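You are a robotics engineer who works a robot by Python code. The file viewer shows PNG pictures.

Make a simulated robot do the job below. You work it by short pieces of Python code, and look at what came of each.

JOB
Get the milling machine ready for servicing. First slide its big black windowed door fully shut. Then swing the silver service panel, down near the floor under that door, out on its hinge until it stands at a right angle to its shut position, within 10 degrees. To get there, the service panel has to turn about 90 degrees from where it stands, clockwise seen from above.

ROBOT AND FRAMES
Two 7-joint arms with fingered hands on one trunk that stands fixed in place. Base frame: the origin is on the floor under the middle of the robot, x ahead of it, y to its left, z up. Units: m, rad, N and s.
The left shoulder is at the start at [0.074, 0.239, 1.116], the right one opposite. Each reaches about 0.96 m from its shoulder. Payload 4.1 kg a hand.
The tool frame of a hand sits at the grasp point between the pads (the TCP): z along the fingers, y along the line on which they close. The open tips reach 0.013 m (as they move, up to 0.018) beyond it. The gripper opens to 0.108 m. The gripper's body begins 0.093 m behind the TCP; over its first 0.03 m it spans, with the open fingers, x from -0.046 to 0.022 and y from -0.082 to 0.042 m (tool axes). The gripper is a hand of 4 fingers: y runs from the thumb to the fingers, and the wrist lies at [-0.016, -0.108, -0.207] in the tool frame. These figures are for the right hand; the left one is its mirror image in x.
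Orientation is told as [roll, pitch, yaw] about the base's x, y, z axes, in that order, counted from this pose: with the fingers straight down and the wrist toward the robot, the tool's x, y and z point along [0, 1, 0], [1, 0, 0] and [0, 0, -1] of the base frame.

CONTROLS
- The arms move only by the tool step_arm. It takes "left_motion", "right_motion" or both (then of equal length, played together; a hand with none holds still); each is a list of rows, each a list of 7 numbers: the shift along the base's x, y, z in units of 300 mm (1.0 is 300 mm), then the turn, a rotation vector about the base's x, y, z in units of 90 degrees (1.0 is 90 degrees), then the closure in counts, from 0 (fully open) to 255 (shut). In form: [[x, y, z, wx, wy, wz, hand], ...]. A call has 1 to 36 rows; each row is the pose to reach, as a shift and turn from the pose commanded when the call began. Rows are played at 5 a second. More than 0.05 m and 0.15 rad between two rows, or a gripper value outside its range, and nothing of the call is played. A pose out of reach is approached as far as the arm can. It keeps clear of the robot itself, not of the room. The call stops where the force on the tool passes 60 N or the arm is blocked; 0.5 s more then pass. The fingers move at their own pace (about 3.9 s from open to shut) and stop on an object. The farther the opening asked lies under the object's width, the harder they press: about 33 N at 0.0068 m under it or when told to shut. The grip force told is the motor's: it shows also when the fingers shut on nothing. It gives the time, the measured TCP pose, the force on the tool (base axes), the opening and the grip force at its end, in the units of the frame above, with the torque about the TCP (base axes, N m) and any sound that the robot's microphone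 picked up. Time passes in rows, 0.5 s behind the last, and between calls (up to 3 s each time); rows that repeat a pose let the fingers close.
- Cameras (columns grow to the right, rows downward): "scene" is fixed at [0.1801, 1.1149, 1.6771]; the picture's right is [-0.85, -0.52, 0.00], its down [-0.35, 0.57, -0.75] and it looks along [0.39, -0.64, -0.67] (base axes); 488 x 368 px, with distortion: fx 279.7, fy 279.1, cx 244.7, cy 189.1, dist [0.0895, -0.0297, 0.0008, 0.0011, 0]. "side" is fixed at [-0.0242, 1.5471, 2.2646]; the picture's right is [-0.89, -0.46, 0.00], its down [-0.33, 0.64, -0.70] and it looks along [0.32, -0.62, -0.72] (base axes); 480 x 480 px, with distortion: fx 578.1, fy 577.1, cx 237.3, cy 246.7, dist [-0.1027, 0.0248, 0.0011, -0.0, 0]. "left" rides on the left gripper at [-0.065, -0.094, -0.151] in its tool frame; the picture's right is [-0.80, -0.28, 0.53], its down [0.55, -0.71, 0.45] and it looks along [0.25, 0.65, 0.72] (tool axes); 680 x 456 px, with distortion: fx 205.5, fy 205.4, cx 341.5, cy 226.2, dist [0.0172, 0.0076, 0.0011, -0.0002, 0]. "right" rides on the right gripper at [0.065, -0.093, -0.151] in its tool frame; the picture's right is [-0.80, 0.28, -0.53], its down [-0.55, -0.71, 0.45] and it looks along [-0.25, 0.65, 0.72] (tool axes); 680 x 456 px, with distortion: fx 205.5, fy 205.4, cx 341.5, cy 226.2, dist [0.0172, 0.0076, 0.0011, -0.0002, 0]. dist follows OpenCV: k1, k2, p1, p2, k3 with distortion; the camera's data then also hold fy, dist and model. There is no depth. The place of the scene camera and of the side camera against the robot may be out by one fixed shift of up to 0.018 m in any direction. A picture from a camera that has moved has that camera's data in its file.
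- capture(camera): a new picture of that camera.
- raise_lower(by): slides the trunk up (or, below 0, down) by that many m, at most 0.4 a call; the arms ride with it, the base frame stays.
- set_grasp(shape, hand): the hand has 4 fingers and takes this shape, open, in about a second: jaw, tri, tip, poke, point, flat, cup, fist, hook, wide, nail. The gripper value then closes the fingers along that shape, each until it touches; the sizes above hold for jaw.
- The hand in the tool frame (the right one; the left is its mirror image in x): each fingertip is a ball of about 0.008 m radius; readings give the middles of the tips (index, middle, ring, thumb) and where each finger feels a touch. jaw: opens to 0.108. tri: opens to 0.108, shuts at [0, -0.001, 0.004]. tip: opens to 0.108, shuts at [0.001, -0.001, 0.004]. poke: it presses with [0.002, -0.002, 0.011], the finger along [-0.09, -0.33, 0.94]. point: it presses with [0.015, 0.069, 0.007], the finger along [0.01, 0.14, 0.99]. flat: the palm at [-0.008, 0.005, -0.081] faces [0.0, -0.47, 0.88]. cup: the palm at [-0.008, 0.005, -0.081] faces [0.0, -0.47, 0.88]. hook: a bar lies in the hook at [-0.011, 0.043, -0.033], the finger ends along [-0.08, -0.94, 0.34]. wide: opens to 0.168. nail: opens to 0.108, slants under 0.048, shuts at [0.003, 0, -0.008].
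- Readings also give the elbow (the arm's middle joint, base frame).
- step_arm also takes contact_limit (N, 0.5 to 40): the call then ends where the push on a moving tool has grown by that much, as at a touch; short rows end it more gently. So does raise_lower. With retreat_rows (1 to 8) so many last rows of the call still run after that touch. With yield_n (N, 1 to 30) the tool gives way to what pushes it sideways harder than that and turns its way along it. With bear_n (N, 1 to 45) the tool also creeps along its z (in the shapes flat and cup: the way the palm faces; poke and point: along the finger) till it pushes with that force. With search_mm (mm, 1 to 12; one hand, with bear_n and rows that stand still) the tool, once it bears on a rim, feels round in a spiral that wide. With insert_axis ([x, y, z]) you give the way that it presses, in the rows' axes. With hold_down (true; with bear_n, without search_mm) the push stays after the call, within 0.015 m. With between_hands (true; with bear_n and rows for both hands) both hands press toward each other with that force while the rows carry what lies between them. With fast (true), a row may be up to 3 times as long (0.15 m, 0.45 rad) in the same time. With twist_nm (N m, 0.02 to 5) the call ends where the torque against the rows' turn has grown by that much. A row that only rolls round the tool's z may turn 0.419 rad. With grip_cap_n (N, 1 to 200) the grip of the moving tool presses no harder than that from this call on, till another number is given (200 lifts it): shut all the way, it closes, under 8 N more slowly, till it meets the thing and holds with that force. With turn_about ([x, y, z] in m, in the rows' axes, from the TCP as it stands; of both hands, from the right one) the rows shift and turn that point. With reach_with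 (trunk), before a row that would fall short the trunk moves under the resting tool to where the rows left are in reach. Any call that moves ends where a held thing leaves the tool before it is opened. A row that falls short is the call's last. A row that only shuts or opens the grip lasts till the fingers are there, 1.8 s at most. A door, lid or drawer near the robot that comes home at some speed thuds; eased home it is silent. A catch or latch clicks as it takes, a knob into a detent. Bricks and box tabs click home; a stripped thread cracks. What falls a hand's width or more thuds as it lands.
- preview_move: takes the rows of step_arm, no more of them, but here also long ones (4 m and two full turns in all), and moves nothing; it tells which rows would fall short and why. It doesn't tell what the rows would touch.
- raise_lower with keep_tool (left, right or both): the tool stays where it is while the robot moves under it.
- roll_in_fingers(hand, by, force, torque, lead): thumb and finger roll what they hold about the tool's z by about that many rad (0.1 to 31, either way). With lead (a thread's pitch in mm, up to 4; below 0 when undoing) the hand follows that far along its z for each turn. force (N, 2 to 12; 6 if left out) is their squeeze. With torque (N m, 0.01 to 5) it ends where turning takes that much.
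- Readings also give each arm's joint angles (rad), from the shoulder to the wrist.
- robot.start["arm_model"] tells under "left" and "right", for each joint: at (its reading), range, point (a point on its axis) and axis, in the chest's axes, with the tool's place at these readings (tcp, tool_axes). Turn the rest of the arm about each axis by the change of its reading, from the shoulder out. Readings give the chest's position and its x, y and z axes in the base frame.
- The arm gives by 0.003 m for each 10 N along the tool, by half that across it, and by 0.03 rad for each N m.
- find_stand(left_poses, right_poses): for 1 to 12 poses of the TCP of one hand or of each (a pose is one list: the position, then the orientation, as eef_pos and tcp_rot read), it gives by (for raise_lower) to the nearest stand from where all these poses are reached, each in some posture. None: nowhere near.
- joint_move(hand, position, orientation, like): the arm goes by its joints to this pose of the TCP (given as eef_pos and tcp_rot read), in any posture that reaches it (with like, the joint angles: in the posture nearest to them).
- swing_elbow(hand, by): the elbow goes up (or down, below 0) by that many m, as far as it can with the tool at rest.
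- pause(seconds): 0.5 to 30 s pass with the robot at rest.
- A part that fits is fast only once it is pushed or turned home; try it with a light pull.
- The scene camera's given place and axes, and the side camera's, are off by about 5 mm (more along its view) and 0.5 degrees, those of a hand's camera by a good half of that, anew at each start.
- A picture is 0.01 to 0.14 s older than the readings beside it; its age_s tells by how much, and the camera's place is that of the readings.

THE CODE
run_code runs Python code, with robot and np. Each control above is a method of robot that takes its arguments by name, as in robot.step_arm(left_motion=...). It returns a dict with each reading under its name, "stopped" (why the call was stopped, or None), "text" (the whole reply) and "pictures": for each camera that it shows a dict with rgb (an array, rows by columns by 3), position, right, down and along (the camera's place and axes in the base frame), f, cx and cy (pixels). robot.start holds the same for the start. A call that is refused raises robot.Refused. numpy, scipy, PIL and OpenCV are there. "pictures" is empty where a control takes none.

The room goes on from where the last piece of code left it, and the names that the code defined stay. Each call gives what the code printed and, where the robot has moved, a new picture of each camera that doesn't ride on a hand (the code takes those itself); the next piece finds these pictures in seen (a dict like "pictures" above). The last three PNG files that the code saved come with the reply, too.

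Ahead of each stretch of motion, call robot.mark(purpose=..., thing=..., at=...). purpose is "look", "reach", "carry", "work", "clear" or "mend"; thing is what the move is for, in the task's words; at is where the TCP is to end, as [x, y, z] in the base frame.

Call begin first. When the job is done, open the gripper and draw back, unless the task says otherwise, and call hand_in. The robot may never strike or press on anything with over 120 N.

Request:
begin()

```text
The code runs in /workdir/runs/start0.
time_s: 0.0
left_eef_pos: [0.4683, 0.4878, 1.3396]
left_tcp_rot: [-0.001, 0.004, -0.001]
left_wrist_force: [0.4, -0.7, 0.3]
left_moment: [0.02, 0.05, 0.02]
left_width: 0.1076
left_gripper_force: 0.2
left_shape: jaw
left_fingertips: [[-0.0089, 0.0608, 0.0041], [0.01, 0.0618, 0.0047], [0.0287, 0.0623, 0.0002], [0.0064, -0.0607, 0.0022]]
left_joint angles: [0.208, 2.197, 0.466, 1.648, 2.093, -1.48, 0.387]
left_elbow: [0.0729, 0.5414, 1.3547]
right_eef_pos: [0.6266, 0.0731, 1.3225]
right_tcp_rot: [-0.004, 0.003, 0.001]
right_wrist_force: [0.5, -0.2, 0.0]
right_moment: [0.0, 0.02, -0.01]
right_width: 0.108
right_gripper_force: 0.0
right_shape: jaw
right_fingertips: [[0.0091, 0.0605, 0.0041], [-0.0097, 0.0621, 0.0046], [-0.0285, 0.0625, -0.0001], [-0.0065, -0.0611, 0.002]]
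right_joint angles: [2.183, 0.527, -1.147, 0.922, -1.681, 1.714, -2.278]
right_elbow: [0.3916, -0.2165, 1.3853]
trunk travel left (down, up): [-0.622, 0.318]
chest position: [0.0038, 0.0018, 1.1147]
chest axes: [[1.0, -0.0002, -0.0033], [0.0002, 1.0, -0.002], [0.0033, 0.002, 1.0]]
at 0 s; pictures: scene, side
```

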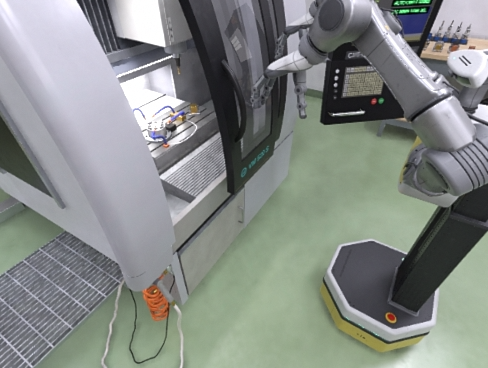

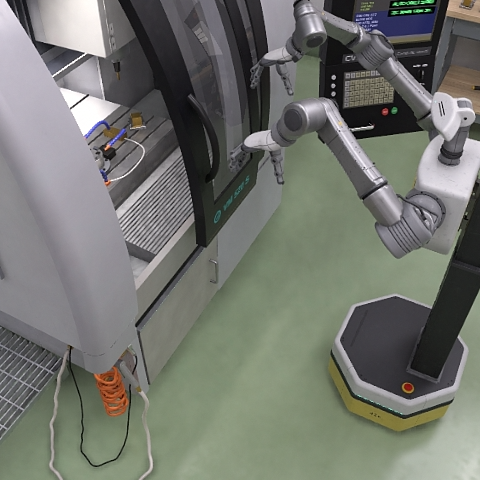

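```python
from PIL import Image
import cv2, json
print(robot.start.keys())
print(robot.start['arm_model'])
P0={}
for c in ['scene','side','left','right']:
    r=robot.capture(camera=c)
    P0[c]=r['pictures'][c]
    print(c,{k:v for k,v in P0[c].items() if k!='rgb'})
def save(p,name,s=3,box=None):
    im=Image.fromarray(p['rgb'] if isinstance(p,dict) else p)
    if box: im=im.crop(box)
    im=im.resize((int(im.width*s),int(im.height*s)),Image.LANCZOS); im.save(name)
save(P0['scene'],'scene.png',3);save(P0['side'],'side.png',3)
Image.fromarray(np.vstack([P0['left']['rgb'],P0['right']['rgb']])).resize((1360,1824),Image.LANCZOS).save('hands.png')
```

```text
dict_keys(['stopped', 'text', 'time_s', 'left_eef_pos', 'left_tcp_rot', 'left_wrist_force', 'left_moment', 'left_width', 'left_gripper_force', 'left_shape', 'left_fingertips', 'left_joint angles', 'left_elbow', 'right_eef_pos', 'right_tcp_rot', 'right_wrist_force', 'right_moment', 'right_width', 'right_gripper_force', 'right_shape', 'right_fingertips', 'right_joint angles', 'right_elbow', 'trunk travel left (down, up)', 'chest position', 'chest axes', 'pictures', 'arm_model'])
{'left': {'at': [0.207, 2.19754, 0.466, 1.64759, 2.0923, -1.48074, 0.38694], 'range': [[-1.15192, 2.96706], [-0.40143, 2.56563], [-2.56563, 2.56563], [0.03491, 2.51327], [-2.86234, 2.86234], [-2.00713, 2.00713], [-3.00197, 3.00197]], 'point': [[0.0664, 0.1634, 0.0009], [0.0708, 0.2369, 0.0015], [0.063, 0.33, 0.0682], [0.0696, 0.5373, 0.2409], [0.1526, 0.5222, 0.3118], [0.3491, 0.4978, 0.4361], [0.3824, 0.4979, 0.3924]], 'axis': [[0.001, -0.9547, -0.2975], [0.978, -0.0611, 0.1994], [0.0679, -0.8108, -0.5814], [0.6156, 0.4927, -0.6151], [-0.788, 0.3774, -0.4864], [-0.3002, -0.9253, -0.2317], [-0.6062, -0.0025, 0.7953]], 'slides': [False, False, False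, False, False, False, False], 'tcp': [0.4584, 0.4822, 0.2297], 'tool_axes': [[0.0001, 1.0, 0.0032], [1.0, -0.0001, 0.0055], [0.0055, 0.0032, -1.0]]}, 'right': {'at': [2.18358, 0.52779, -1.14581, 0.92206, -1.6804, 1.71322, -2.27696], 'range': [[-1.15192, 2.96706], [-0.40143, 2.56563], [-2.56563, 2.56563], [0.03491, 2.51327], [-2.86234, 2.86234], [-2.00713, 2.00713], [-3.00197, 3.00197]], 'point': [[0.0664, -0.1679, 0.0002], [0.0841, -0.2315, 0.0328], [0.1754, -0.2374, 0.1023], [0.3863, -0.2201, 0.2698], [0.4525, -0.1607, 0.3349], [0.5084, 0.0504, 0.4182], [0.5417, 0.0505, 0.3745]], 'axis': [[-0.001, -0.9559, 0.2936], [0.5776, -0.2402, -0.7802], [0.795, -0.0513, 0.6044], [-0.6026, -0.1808, 0.7773], [0.425, 0.7516, 0.5044], [-0.6054, 0.6503, -0.4589], [0.6057, 0.0025, -0.7957]], 'slides': [False, False, False, False, False, False, False], 'tcp': [0.6176, 0.0672, 0.2119], 'tool_axes': [[0.0, 1.0, 0.0031], [1.0, 0.0, 0.0049], [0.0049, 0.0031, -1.0]]}}
scene {'position': array([0.1801, 1.1149, 1.6771]), 'right': array([-0.8513, -0.5246,  0.    ]), 'down': array([-0.349 ,  0.5664, -0.7466]), 'along': array([ 0.3917, -0.6356, -0.6653]), 'f': 279.7, 'cx': 244.7, 'cy': 189.1, 'fy': 279.1, 'dist': array([ 0.0895, -0.0297,  0.0008,  0.0011,  0.    ]), 'model': 'radial', 'age_s': 0.114}
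side {'position': array([-0.0242,  1.5471,  2.2646]), 'right': array([-0.8868, -0.4621,  0.    ]), 'down': array([-0.3322,  0.6376, -0.6951]), 'along': array([ 0.3212, -0.6164, -0.7189]), 'f': 578.1, 'cx': 237.3, 'cy': 246.7, 'fy': 577.1, 'dist': array([-0.1027,  0.0248,  0.0011, -0.    ,  0.    ]), 'model': 'radial', 'age_s': 0.099}
left {'position': array([0.3728, 0.4235, 1.4894]), 'right': array([-0.2838, -0.7989, -0.5304]), 'down': array([-0.7062,  0.5483, -0.448 ]), 'along': array([ 0.6486,  0.2474, -0.7197]), 'f': 205.5, 'cx': 341.5, 'cy': 226.2, 'fy': 205.4, 'dist': array([ 0.0172,  0.0076,  0.0011, -0.0002,  0.    ]), 'model': 'radial', 'age_s': 0.044}
right {'position': array([0.5335, 0.1372, 1.4729]), 'right': array([ 0.2835, -0.7966,  0.5339]), 'down': array([-0.7051, -0.5505, -0.4469]), 'along': array([ 0.6499, -0.2499, -0.7179]), 'f': 205.5, 'cx': 341.5, 'cy': 226.2, 'fy': 205.4, 'dist': array([ 0.0172,  0.0076,  0.0011, -0.0002,  0.    ]), 'model': 'radial', 'age_s': 0.031}
at 0 s; pictures: scene.png, side.png, hands.png
```

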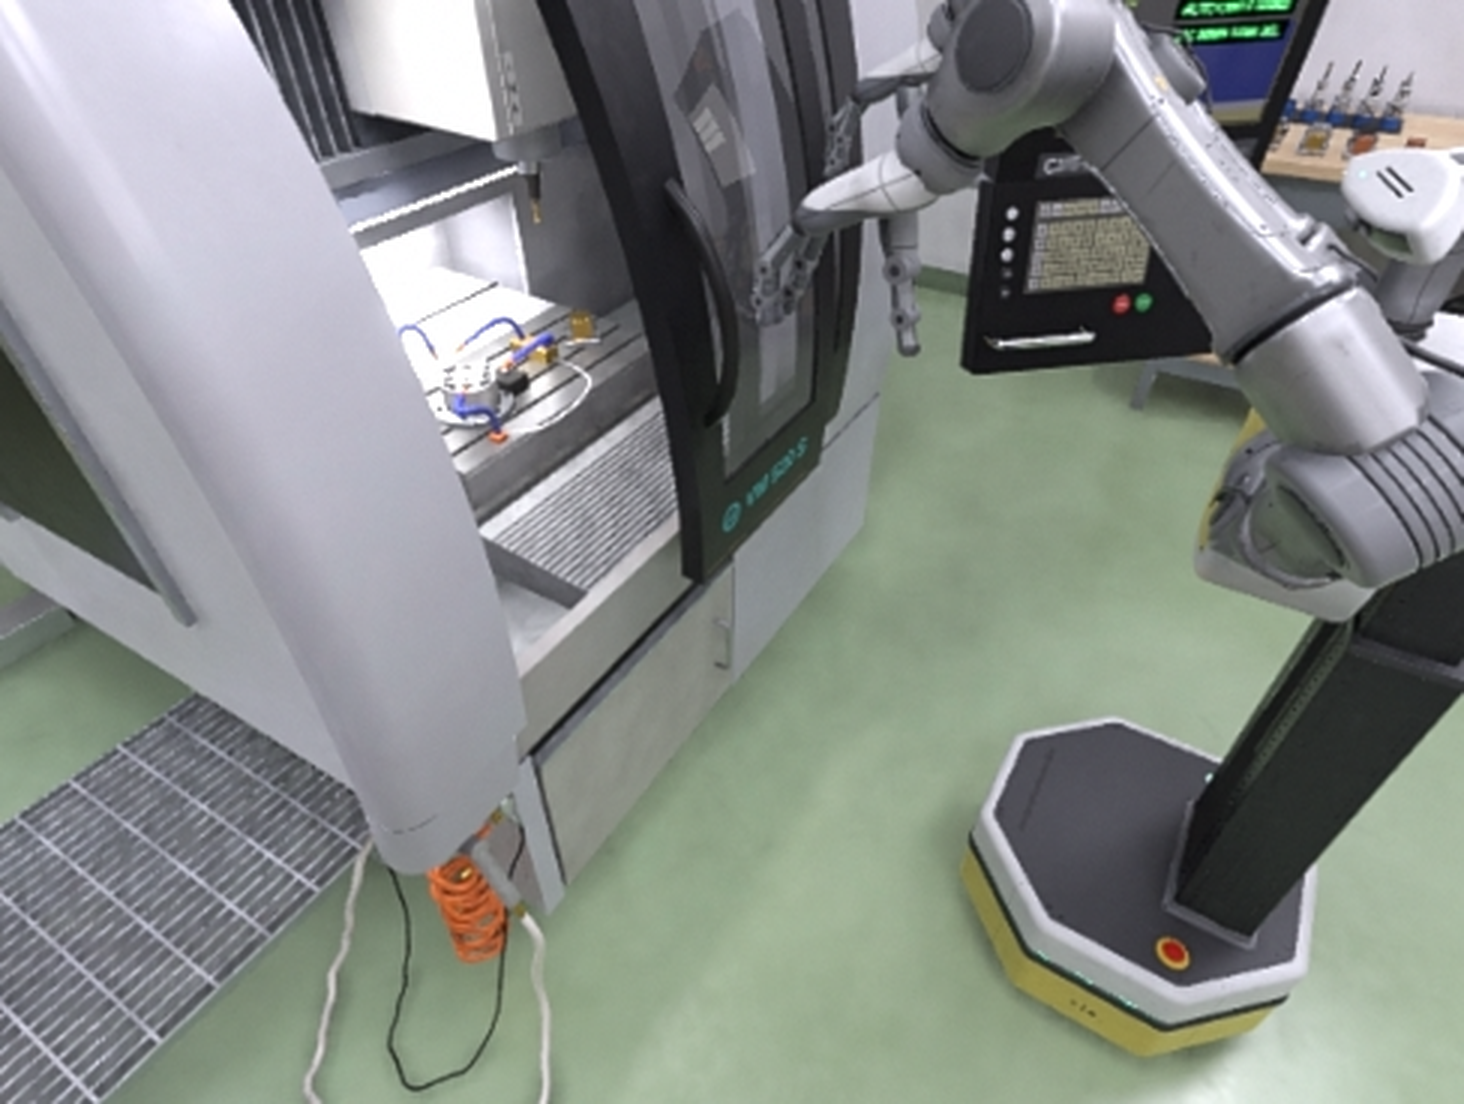

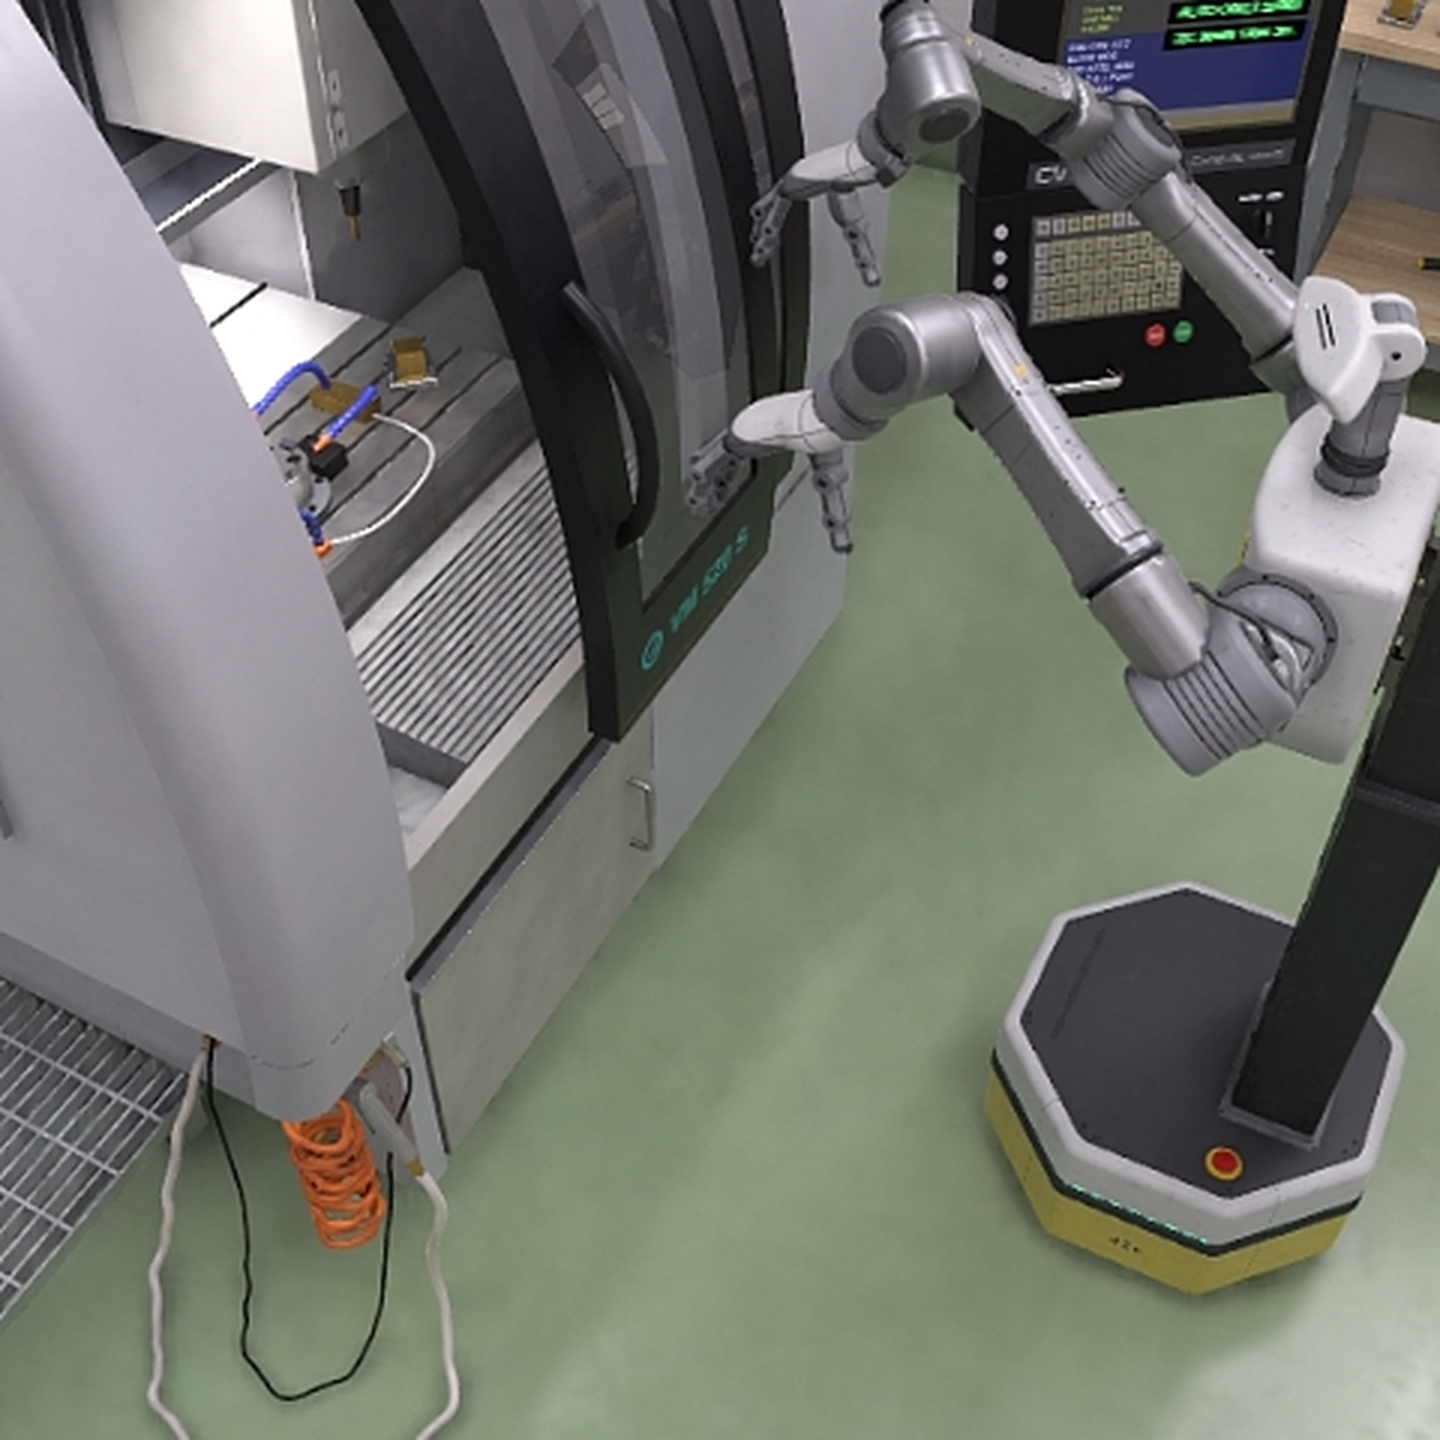

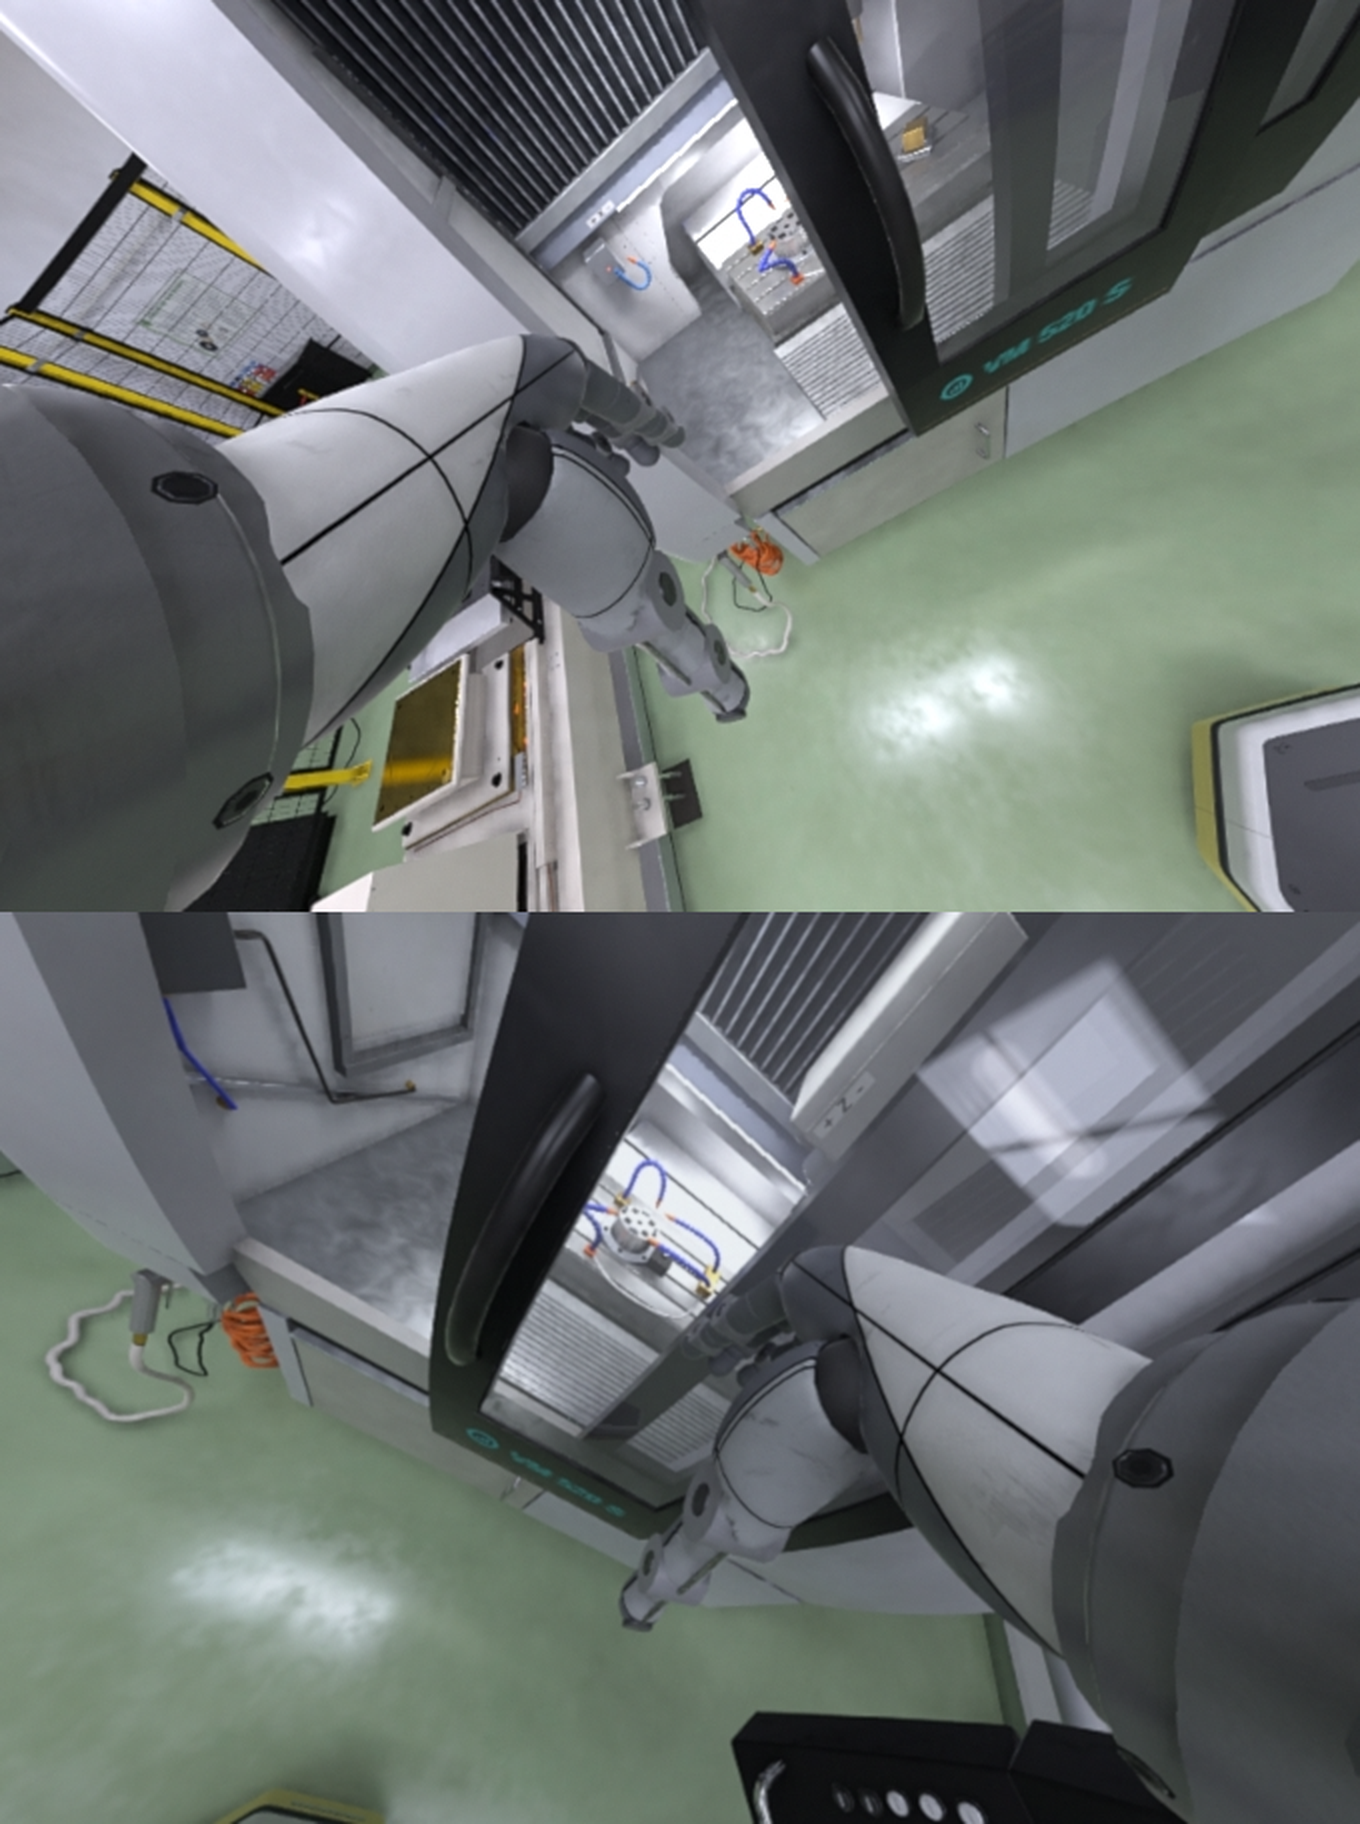

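```python
from scipy.spatial.transform import Rotation as Rot
from scipy.optimize import least_squares
np.set_printoptions(precision=4,suppress=True,linewidth=160)
def KD(p): return np.array([[p['f'],0,p['cx']],[0,p.get('fy',p['f']),p['cy']],[0,0,1.]]),np.array(p['dist'],float)
def RC(p):
    R=np.array([p['right'],p['down'],p['along']],float); u,s,vt=np.linalg.svd(R); return u@vt
def ray(p,uv):
    K,D=KD(p); n=cv2.undistortPointsIter(np.array([[uv]],float),K,D,None,None,(3,100,1e-9))[0,0]
    d=RC(p).T@np.array([n[0],n[1],1.]); return np.array(p['position'],float),d/np.linalg.norm(d)
def proj(p,X):
    X=np.atleast_2d(np.array(X,float));K,D=KD(p); Xc=(X-p['position'])@RC(p).T
    return cv2.projectPoints(Xc,np.zeros(3),np.zeros(3),K,D)[0][:,0]
def tri(obs,verbose=True):
    A=np.zeros((3,3));b=np.zeros(3)
    for p,uv in obs:
        o,d=ray(p,uv);M=np.eye(3)-np.outer(d,d);A+=M;b+=M@o
    X=np.linalg.solve(A,b)
    f=lambda X:np.concatenate([proj(p,X)[0]-uv for p,uv in obs])
    X=least_squares(f,X).x
    if verbose: print(X,'res',f(X).round(1))
    return X
def onplane(p,uv,ax,val):
    o,d=ray(p,uv);return o+d*(val-o[ax])/d[ax]
from PIL import ImageDraw
def crop(p,box,s=6,gamma=1.0,pts=None,grid=10):
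    a=(255*(p['rgb']/255.)**gamma).astype(np.uint8)
    im=Image.fromarray(a).crop(box); im=im.resize((im.width*s,im.height*s),Image.BICUBIC)
    d=ImageDraw.Draw(im)
    for u in range((box[0]//grid+1)*grid,box[2],grid):
        x=(u-box[0]+.5)*s; d.line([x,0,x,7],fill='red'); d.text((x-8,8),str(u),fill='red')
        for v in range((box[1]//grid+1)*grid,box[3],grid):
            y=(v-box[1]+.5)*s; d.point([x,y],fill='red');d.point([x+1,y],fill='red');d.point([x,y+1],fill='red')
    for v in range((box[1]//grid+1)*grid,box[3],grid):
        y=(v-box[1]+.5)*s; d.line([0,y,7,y],fill='red'); d.text((9,y-5),str(v),fill='red')
    if pts is not None:
        for u,v in proj(p,pts):
            x=(u-box[0]+.5)*s;y=(v-box[1]+.5)*s; d.ellipse([x-2,y-2,x+2,y+2],outline='yellow')
    return im
def hcat(ims,name):
    W=sum(i.width for i in ims);H=max(i.height for i in ims);o=Image.new('RGB',(W,H));x=0
    for i in ims:o.paste(i,(x,0));x+=i.width
    o.save(name)
hcat([crop(P0['scene'],(200,40,280,210),6,.55),crop(P0['side'],(160,80,250,260),6,.55)],'a.png')
hcat([crop(P0['left'],(380,5,500,230),5,.55),crop(P0['right'],(195,60,325,280),5,.55)],'b.png')
hcat([crop(P0['scene'],(160,180,260,310),7,1),crop(P0['side'],(125,235,235,400),7,1)],'c.png')
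```

```text
at 0 s; pictures: a.png, b.png, c.png
```

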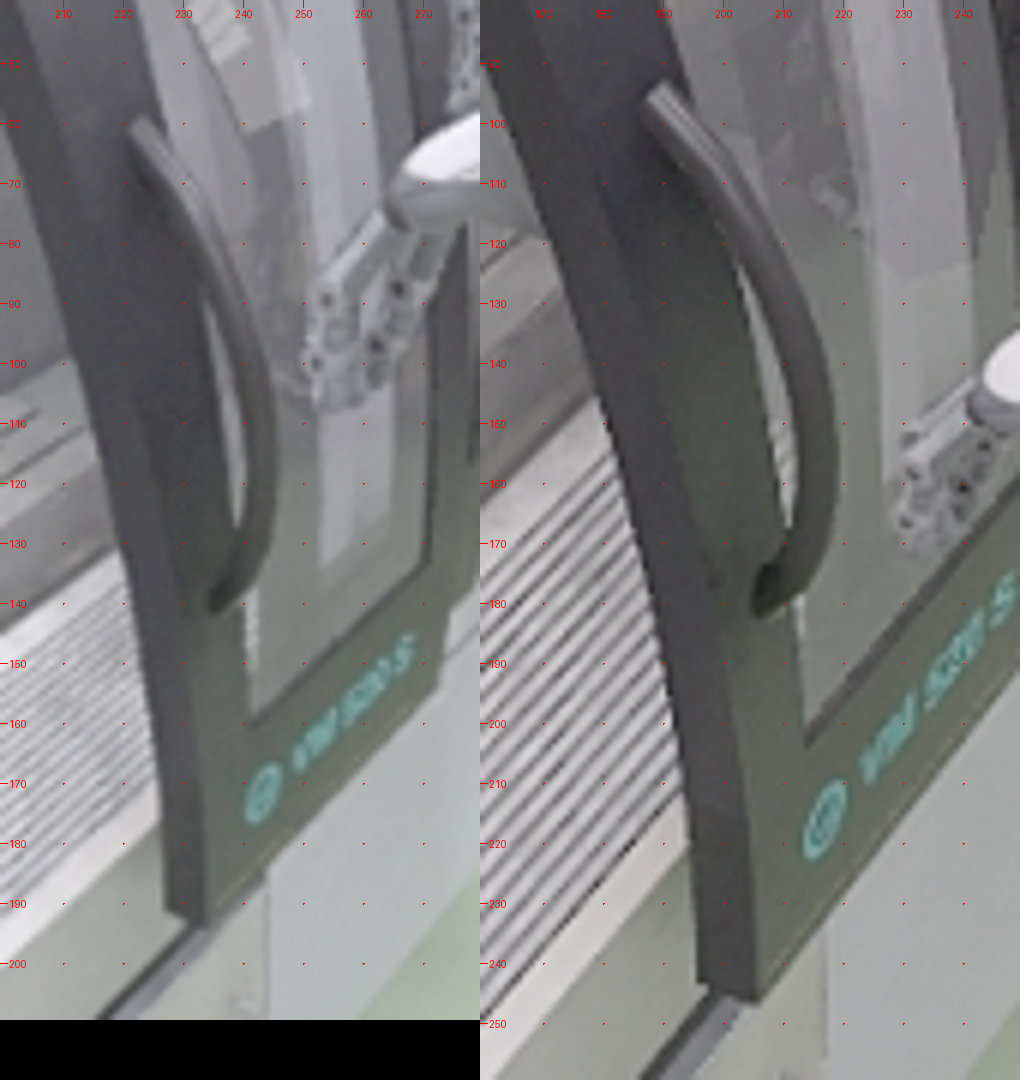

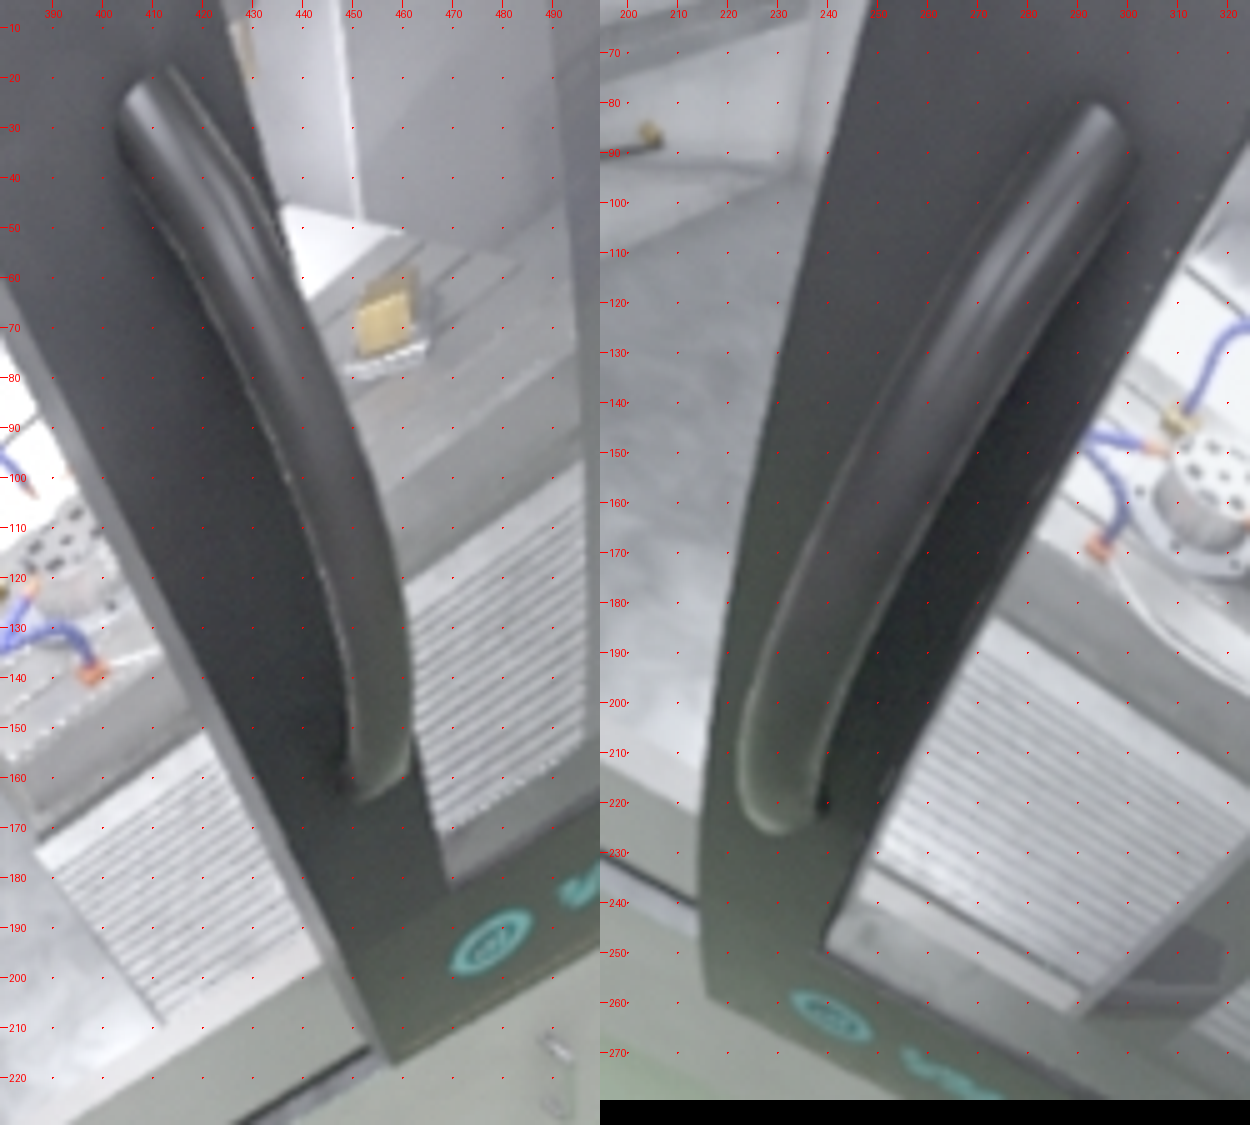

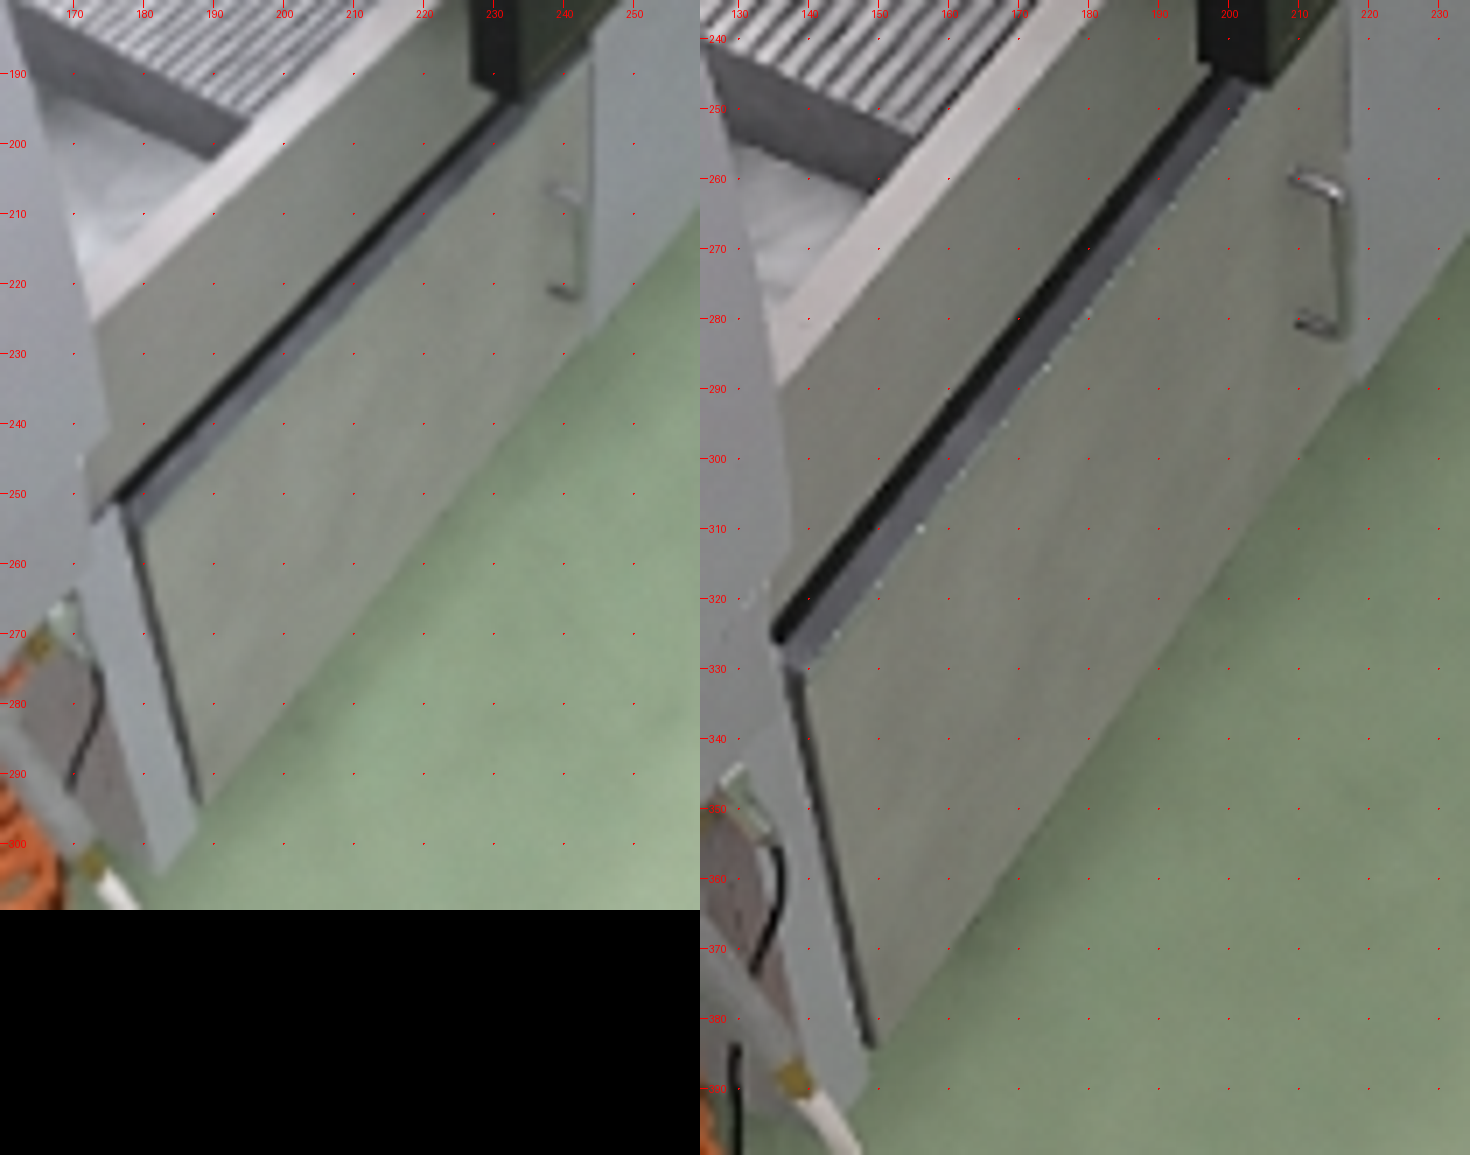

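```python
S,D_,L,R_=P0['scene'],P0['side'],P0['left'],P0['right']
print('door bottom corner');tri([(S,(233.5,194)),(D_,(205.7,246.7)),(L,(458.5,217.5)),(R_,(215.7,258.5))])
print('logo');tri([(S,(243.2,171.7)),(D_,(216.8,216.2)),(L,(477.7,193)),(R_,(240.7,262.7))])
print('window corner');tri([(S,(241.2,160.5)),(D_,(213.8,204)),(L,(469.5,182)),(R_,(239,249.5))])
print('handle top');tri([(S,(223,61)),(D_,(189,96)),(L,(409,25)),(R_,(294,87))])
print('handle bottom');tri([(S,(235.5,139)),(D_,(207,178)),(L,(452,160))])
hcat([crop(L,(350,175,520,300),7,1)],'a.png')
hcat([crop(R_,(90,150,290,320),6,.8)],'b.png')
hcat([crop(L,(470,195,510,240),14,1),crop(R_,(235,270,280,310),14,.8)],'c.png')
```

```text
door bottom corner
[0.792  0.2407 0.6836] res [-0.8  1.4  0.1 -1.3 -0.6 -0.3 -0.1  1. ]
logo
[0.7831 0.1636 0.7829] res [-1.3  1.5  0.2 -1.4 -0.2 -0.5 -0.4  0.9]
window corner
[0.7825 0.1853 0.8658] res [-1.6  1.8 -0.1 -2.2 -0.1 -0.1 -0.5  1.2]
handle top
[0.8328 0.2236 1.3193] res [-1.8  3.7  0.3 -1.6  0.1 -1.4 -0.9  0.2]
handle bottom
[0.7777 0.2257 1.0115] res [-0.3  1.6  0.9 -0.7 -0.5 -0.6]
at 0 s; pictures: a.png, b.png, c.png
```

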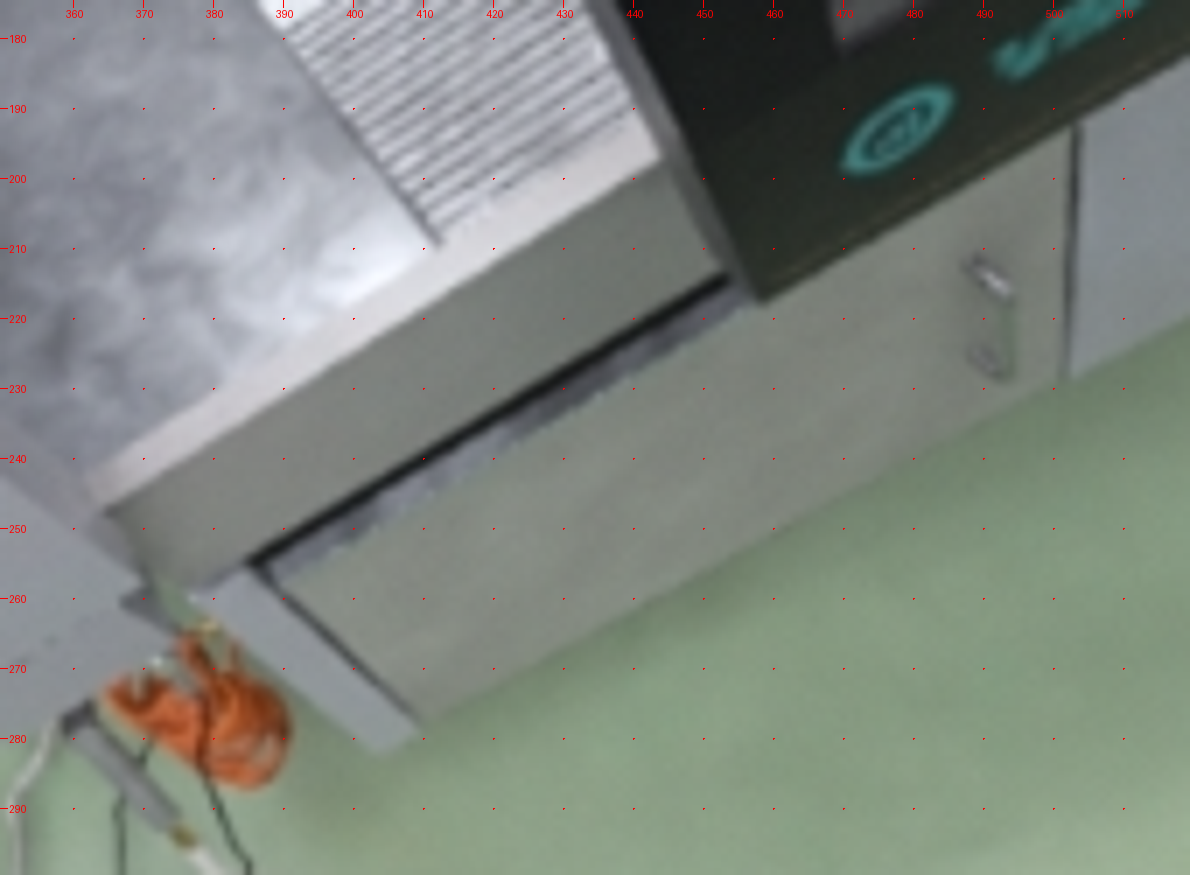

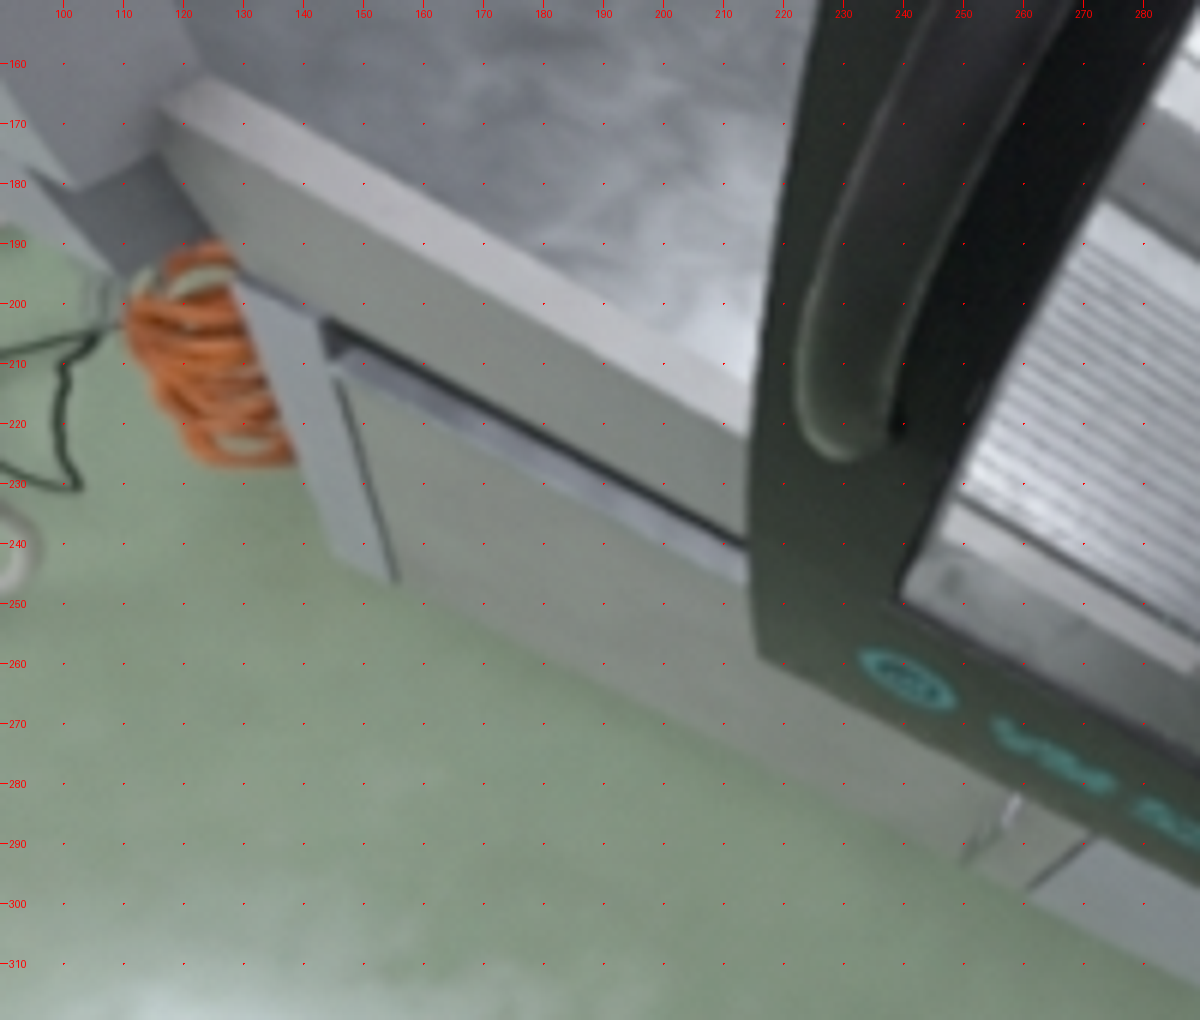

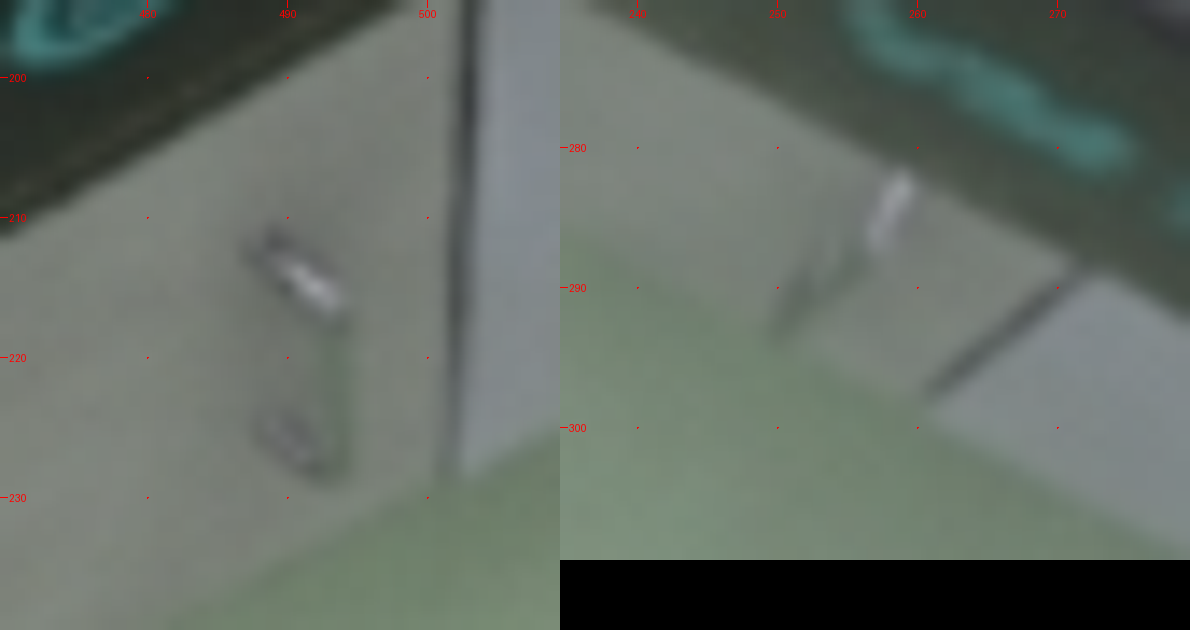

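```python
obs={
'door_bl':dict(scene=(233.5,194),side=(205.7,246.7),left=(458.5,217.5),right=(215.7,258.5)),
'logo':dict(scene=(243.2,171.7),side=(216.8,216.2),left=(477.7,193),right=(240.7,262.7)),
'win_bl':dict(scene=(241.2,160.5),side=(213.8,204),left=(469.5,182),right=(239,249.5)),
'pan_bl':dict(scene=(188.2,294.3),side=(149.6,384.3),left=(409.5,277.8),right=(155.8,246.5)),
'pan_tl':dict(scene=(179.3,256),side=(139,330.5),left=(389,258.3),right=(145.8,212)),
'pan_br':dict(scene=(243.7,227.3),side=(217.5,289.7),left=(501.3,228.7),right=(260.6,298)),
'post_bl':dict(scene=(182.3,305),left=(404,282.5),right=(145,242)),
'h_top':dict(scene=(241.8,208),side=(215.8,262),left=(493.3,216.3),right=(256.8,287)),
'h_bot':dict(scene=(241.8,221.7),side=(216.3,282),left=(493.2,228.3),right=(250,293.3)),
'h_topbase':dict(scene=(237.8,206),side=(209.3,259.8),left=(488,212)),
'h_botbase':dict(scene=(238,220.5),side=(210,280),left=(488.7,224.5)),
'sill_l':dict(left=(364.5,247.5),right=(116,167.3)),
'door_br':dict(scene=(272.5,154),side=(256.3,182.5),left=(585,146)),
}
def bundle(P,obs,fixed={},sig=.6):
    cams=list(P);names=list(obs)
    X0=np.array([tri([(P[c],uv) for c,uv in obs[n].items()],False) for n in names])
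    def mk(x):
        Q={}
        for i,c in enumerate(cams):
            q=dict(P[c]);dR=Rot.from_rotvec(x[6*i:6*i+3]).as_matrix()
            for k in('right','down','along'):q[k]=dR@q[k]
            q['position']=q['position']+x[6*i+3:6*i+6];Q[c]=q
        return Q
    n=6*len(cams)
    def f(x):
        Q=mk(x);X=x[n:].reshape(-1,3);r=[]
        for j,nm in enumerate(names):
            for c,uv in obs[nm].items(): r+=list((proj(Q[c],X[j])[0]-uv)/sig)
        for Xf,o in fixed.values():
            for c,uv in o.items(): r+=list((proj(Q[c],Xf)[0]-uv)/sig)
        for i,c in enumerate(cams):
            h=c not in('scene','side')
            r+=list(x[6*i:6*i+3]/np.radians(.25 if h else .45))+list(x[6*i+3:6*i+6]/(.003 if h else .01))
        return np.array(r)
    s=least_squares(f,np.r_[np.zeros(n),X0.ravel()])
    for i,c in enumerate(cams): print(c,np.degrees(s.x[6*i:6*i+3]),s.x[6*i+3:6*i+6])
    print('rms',np.sqrt(np.mean(s.fun**2)))
    return mk(s.x),dict(zip(names,s.x[n:].reshape(-1,3)))
R0=np.array([[0,1,0],[1,0,0],[0,0,-1.]]).T
def Rtool(rpy): return Rot.from_euler('xyz',rpy).as_matrix()@R0
def rpy_of(R): return Rot.from_matrix(R@R0.T).as_euler('xyz')
st=robot.start
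tipsL=np.array(st['left_eef_pos'])+np.array(st['left_fingertips'])@Rtool(st['left_tcp_rot']).T
tipsR=np.array(st['right_eef_pos'])+np.array(st['right_fingertips'])@Rtool(st['right_tcp_rot']).T
Q,X=bundle(P0,obs)
for k,v in X.items():print(k,v)
T=np.vstack([tipsL,tipsR])
hcat([crop(Q['scene'],(240,20,320,130),8,1,T),crop(Q['side'],(220,60,310,200),8,1,T)],'a.png')
hcat([crop(Q['left'],(290,190,390,380),6,1,T),crop(Q['right'],(290,190,390,380),6,1,T)],'b.png')
```

```text
scene [0.0566 0.0955 0.1578] [ 0.0046 -0.0022 -0.0055]
side [-0.1508  0.0252  0.122 ] [-0.0021 -0.      0.0056]
left [-0.0969 -0.1531  0.0182] [ 0.0009  0.0003 -0.    ]
right [ 0.096   0.1101 -0.0591] [-0.0011 -0.0001  0.    ]
rms 0.4410304644579104
door_bl [0.7903 0.2417 0.6898]
logo [0.7816 0.1649 0.7885]
win_bl [0.7812 0.1863 0.8704]
pan_bl [0.8958 0.5854 0.1107]
pan_tl [0.894  0.5813 0.4901]
pan_br [ 0.9032 -0.0264  0.0878]
post_bl [0.8974 0.6422 0.084 ]
h_top [0.8622 0.0516 0.3832]
h_bot [0.8603 0.0545 0.2526]
h_topbase [0.8933 0.0537 0.3852]
h_botbase [0.8956 0.0517 0.2435]
sill_l [0.8836 0.6235 0.7219]
door_br [ 0.7802 -0.1714  0.7039]
at 0 s; pictures: a.png, b.png
```

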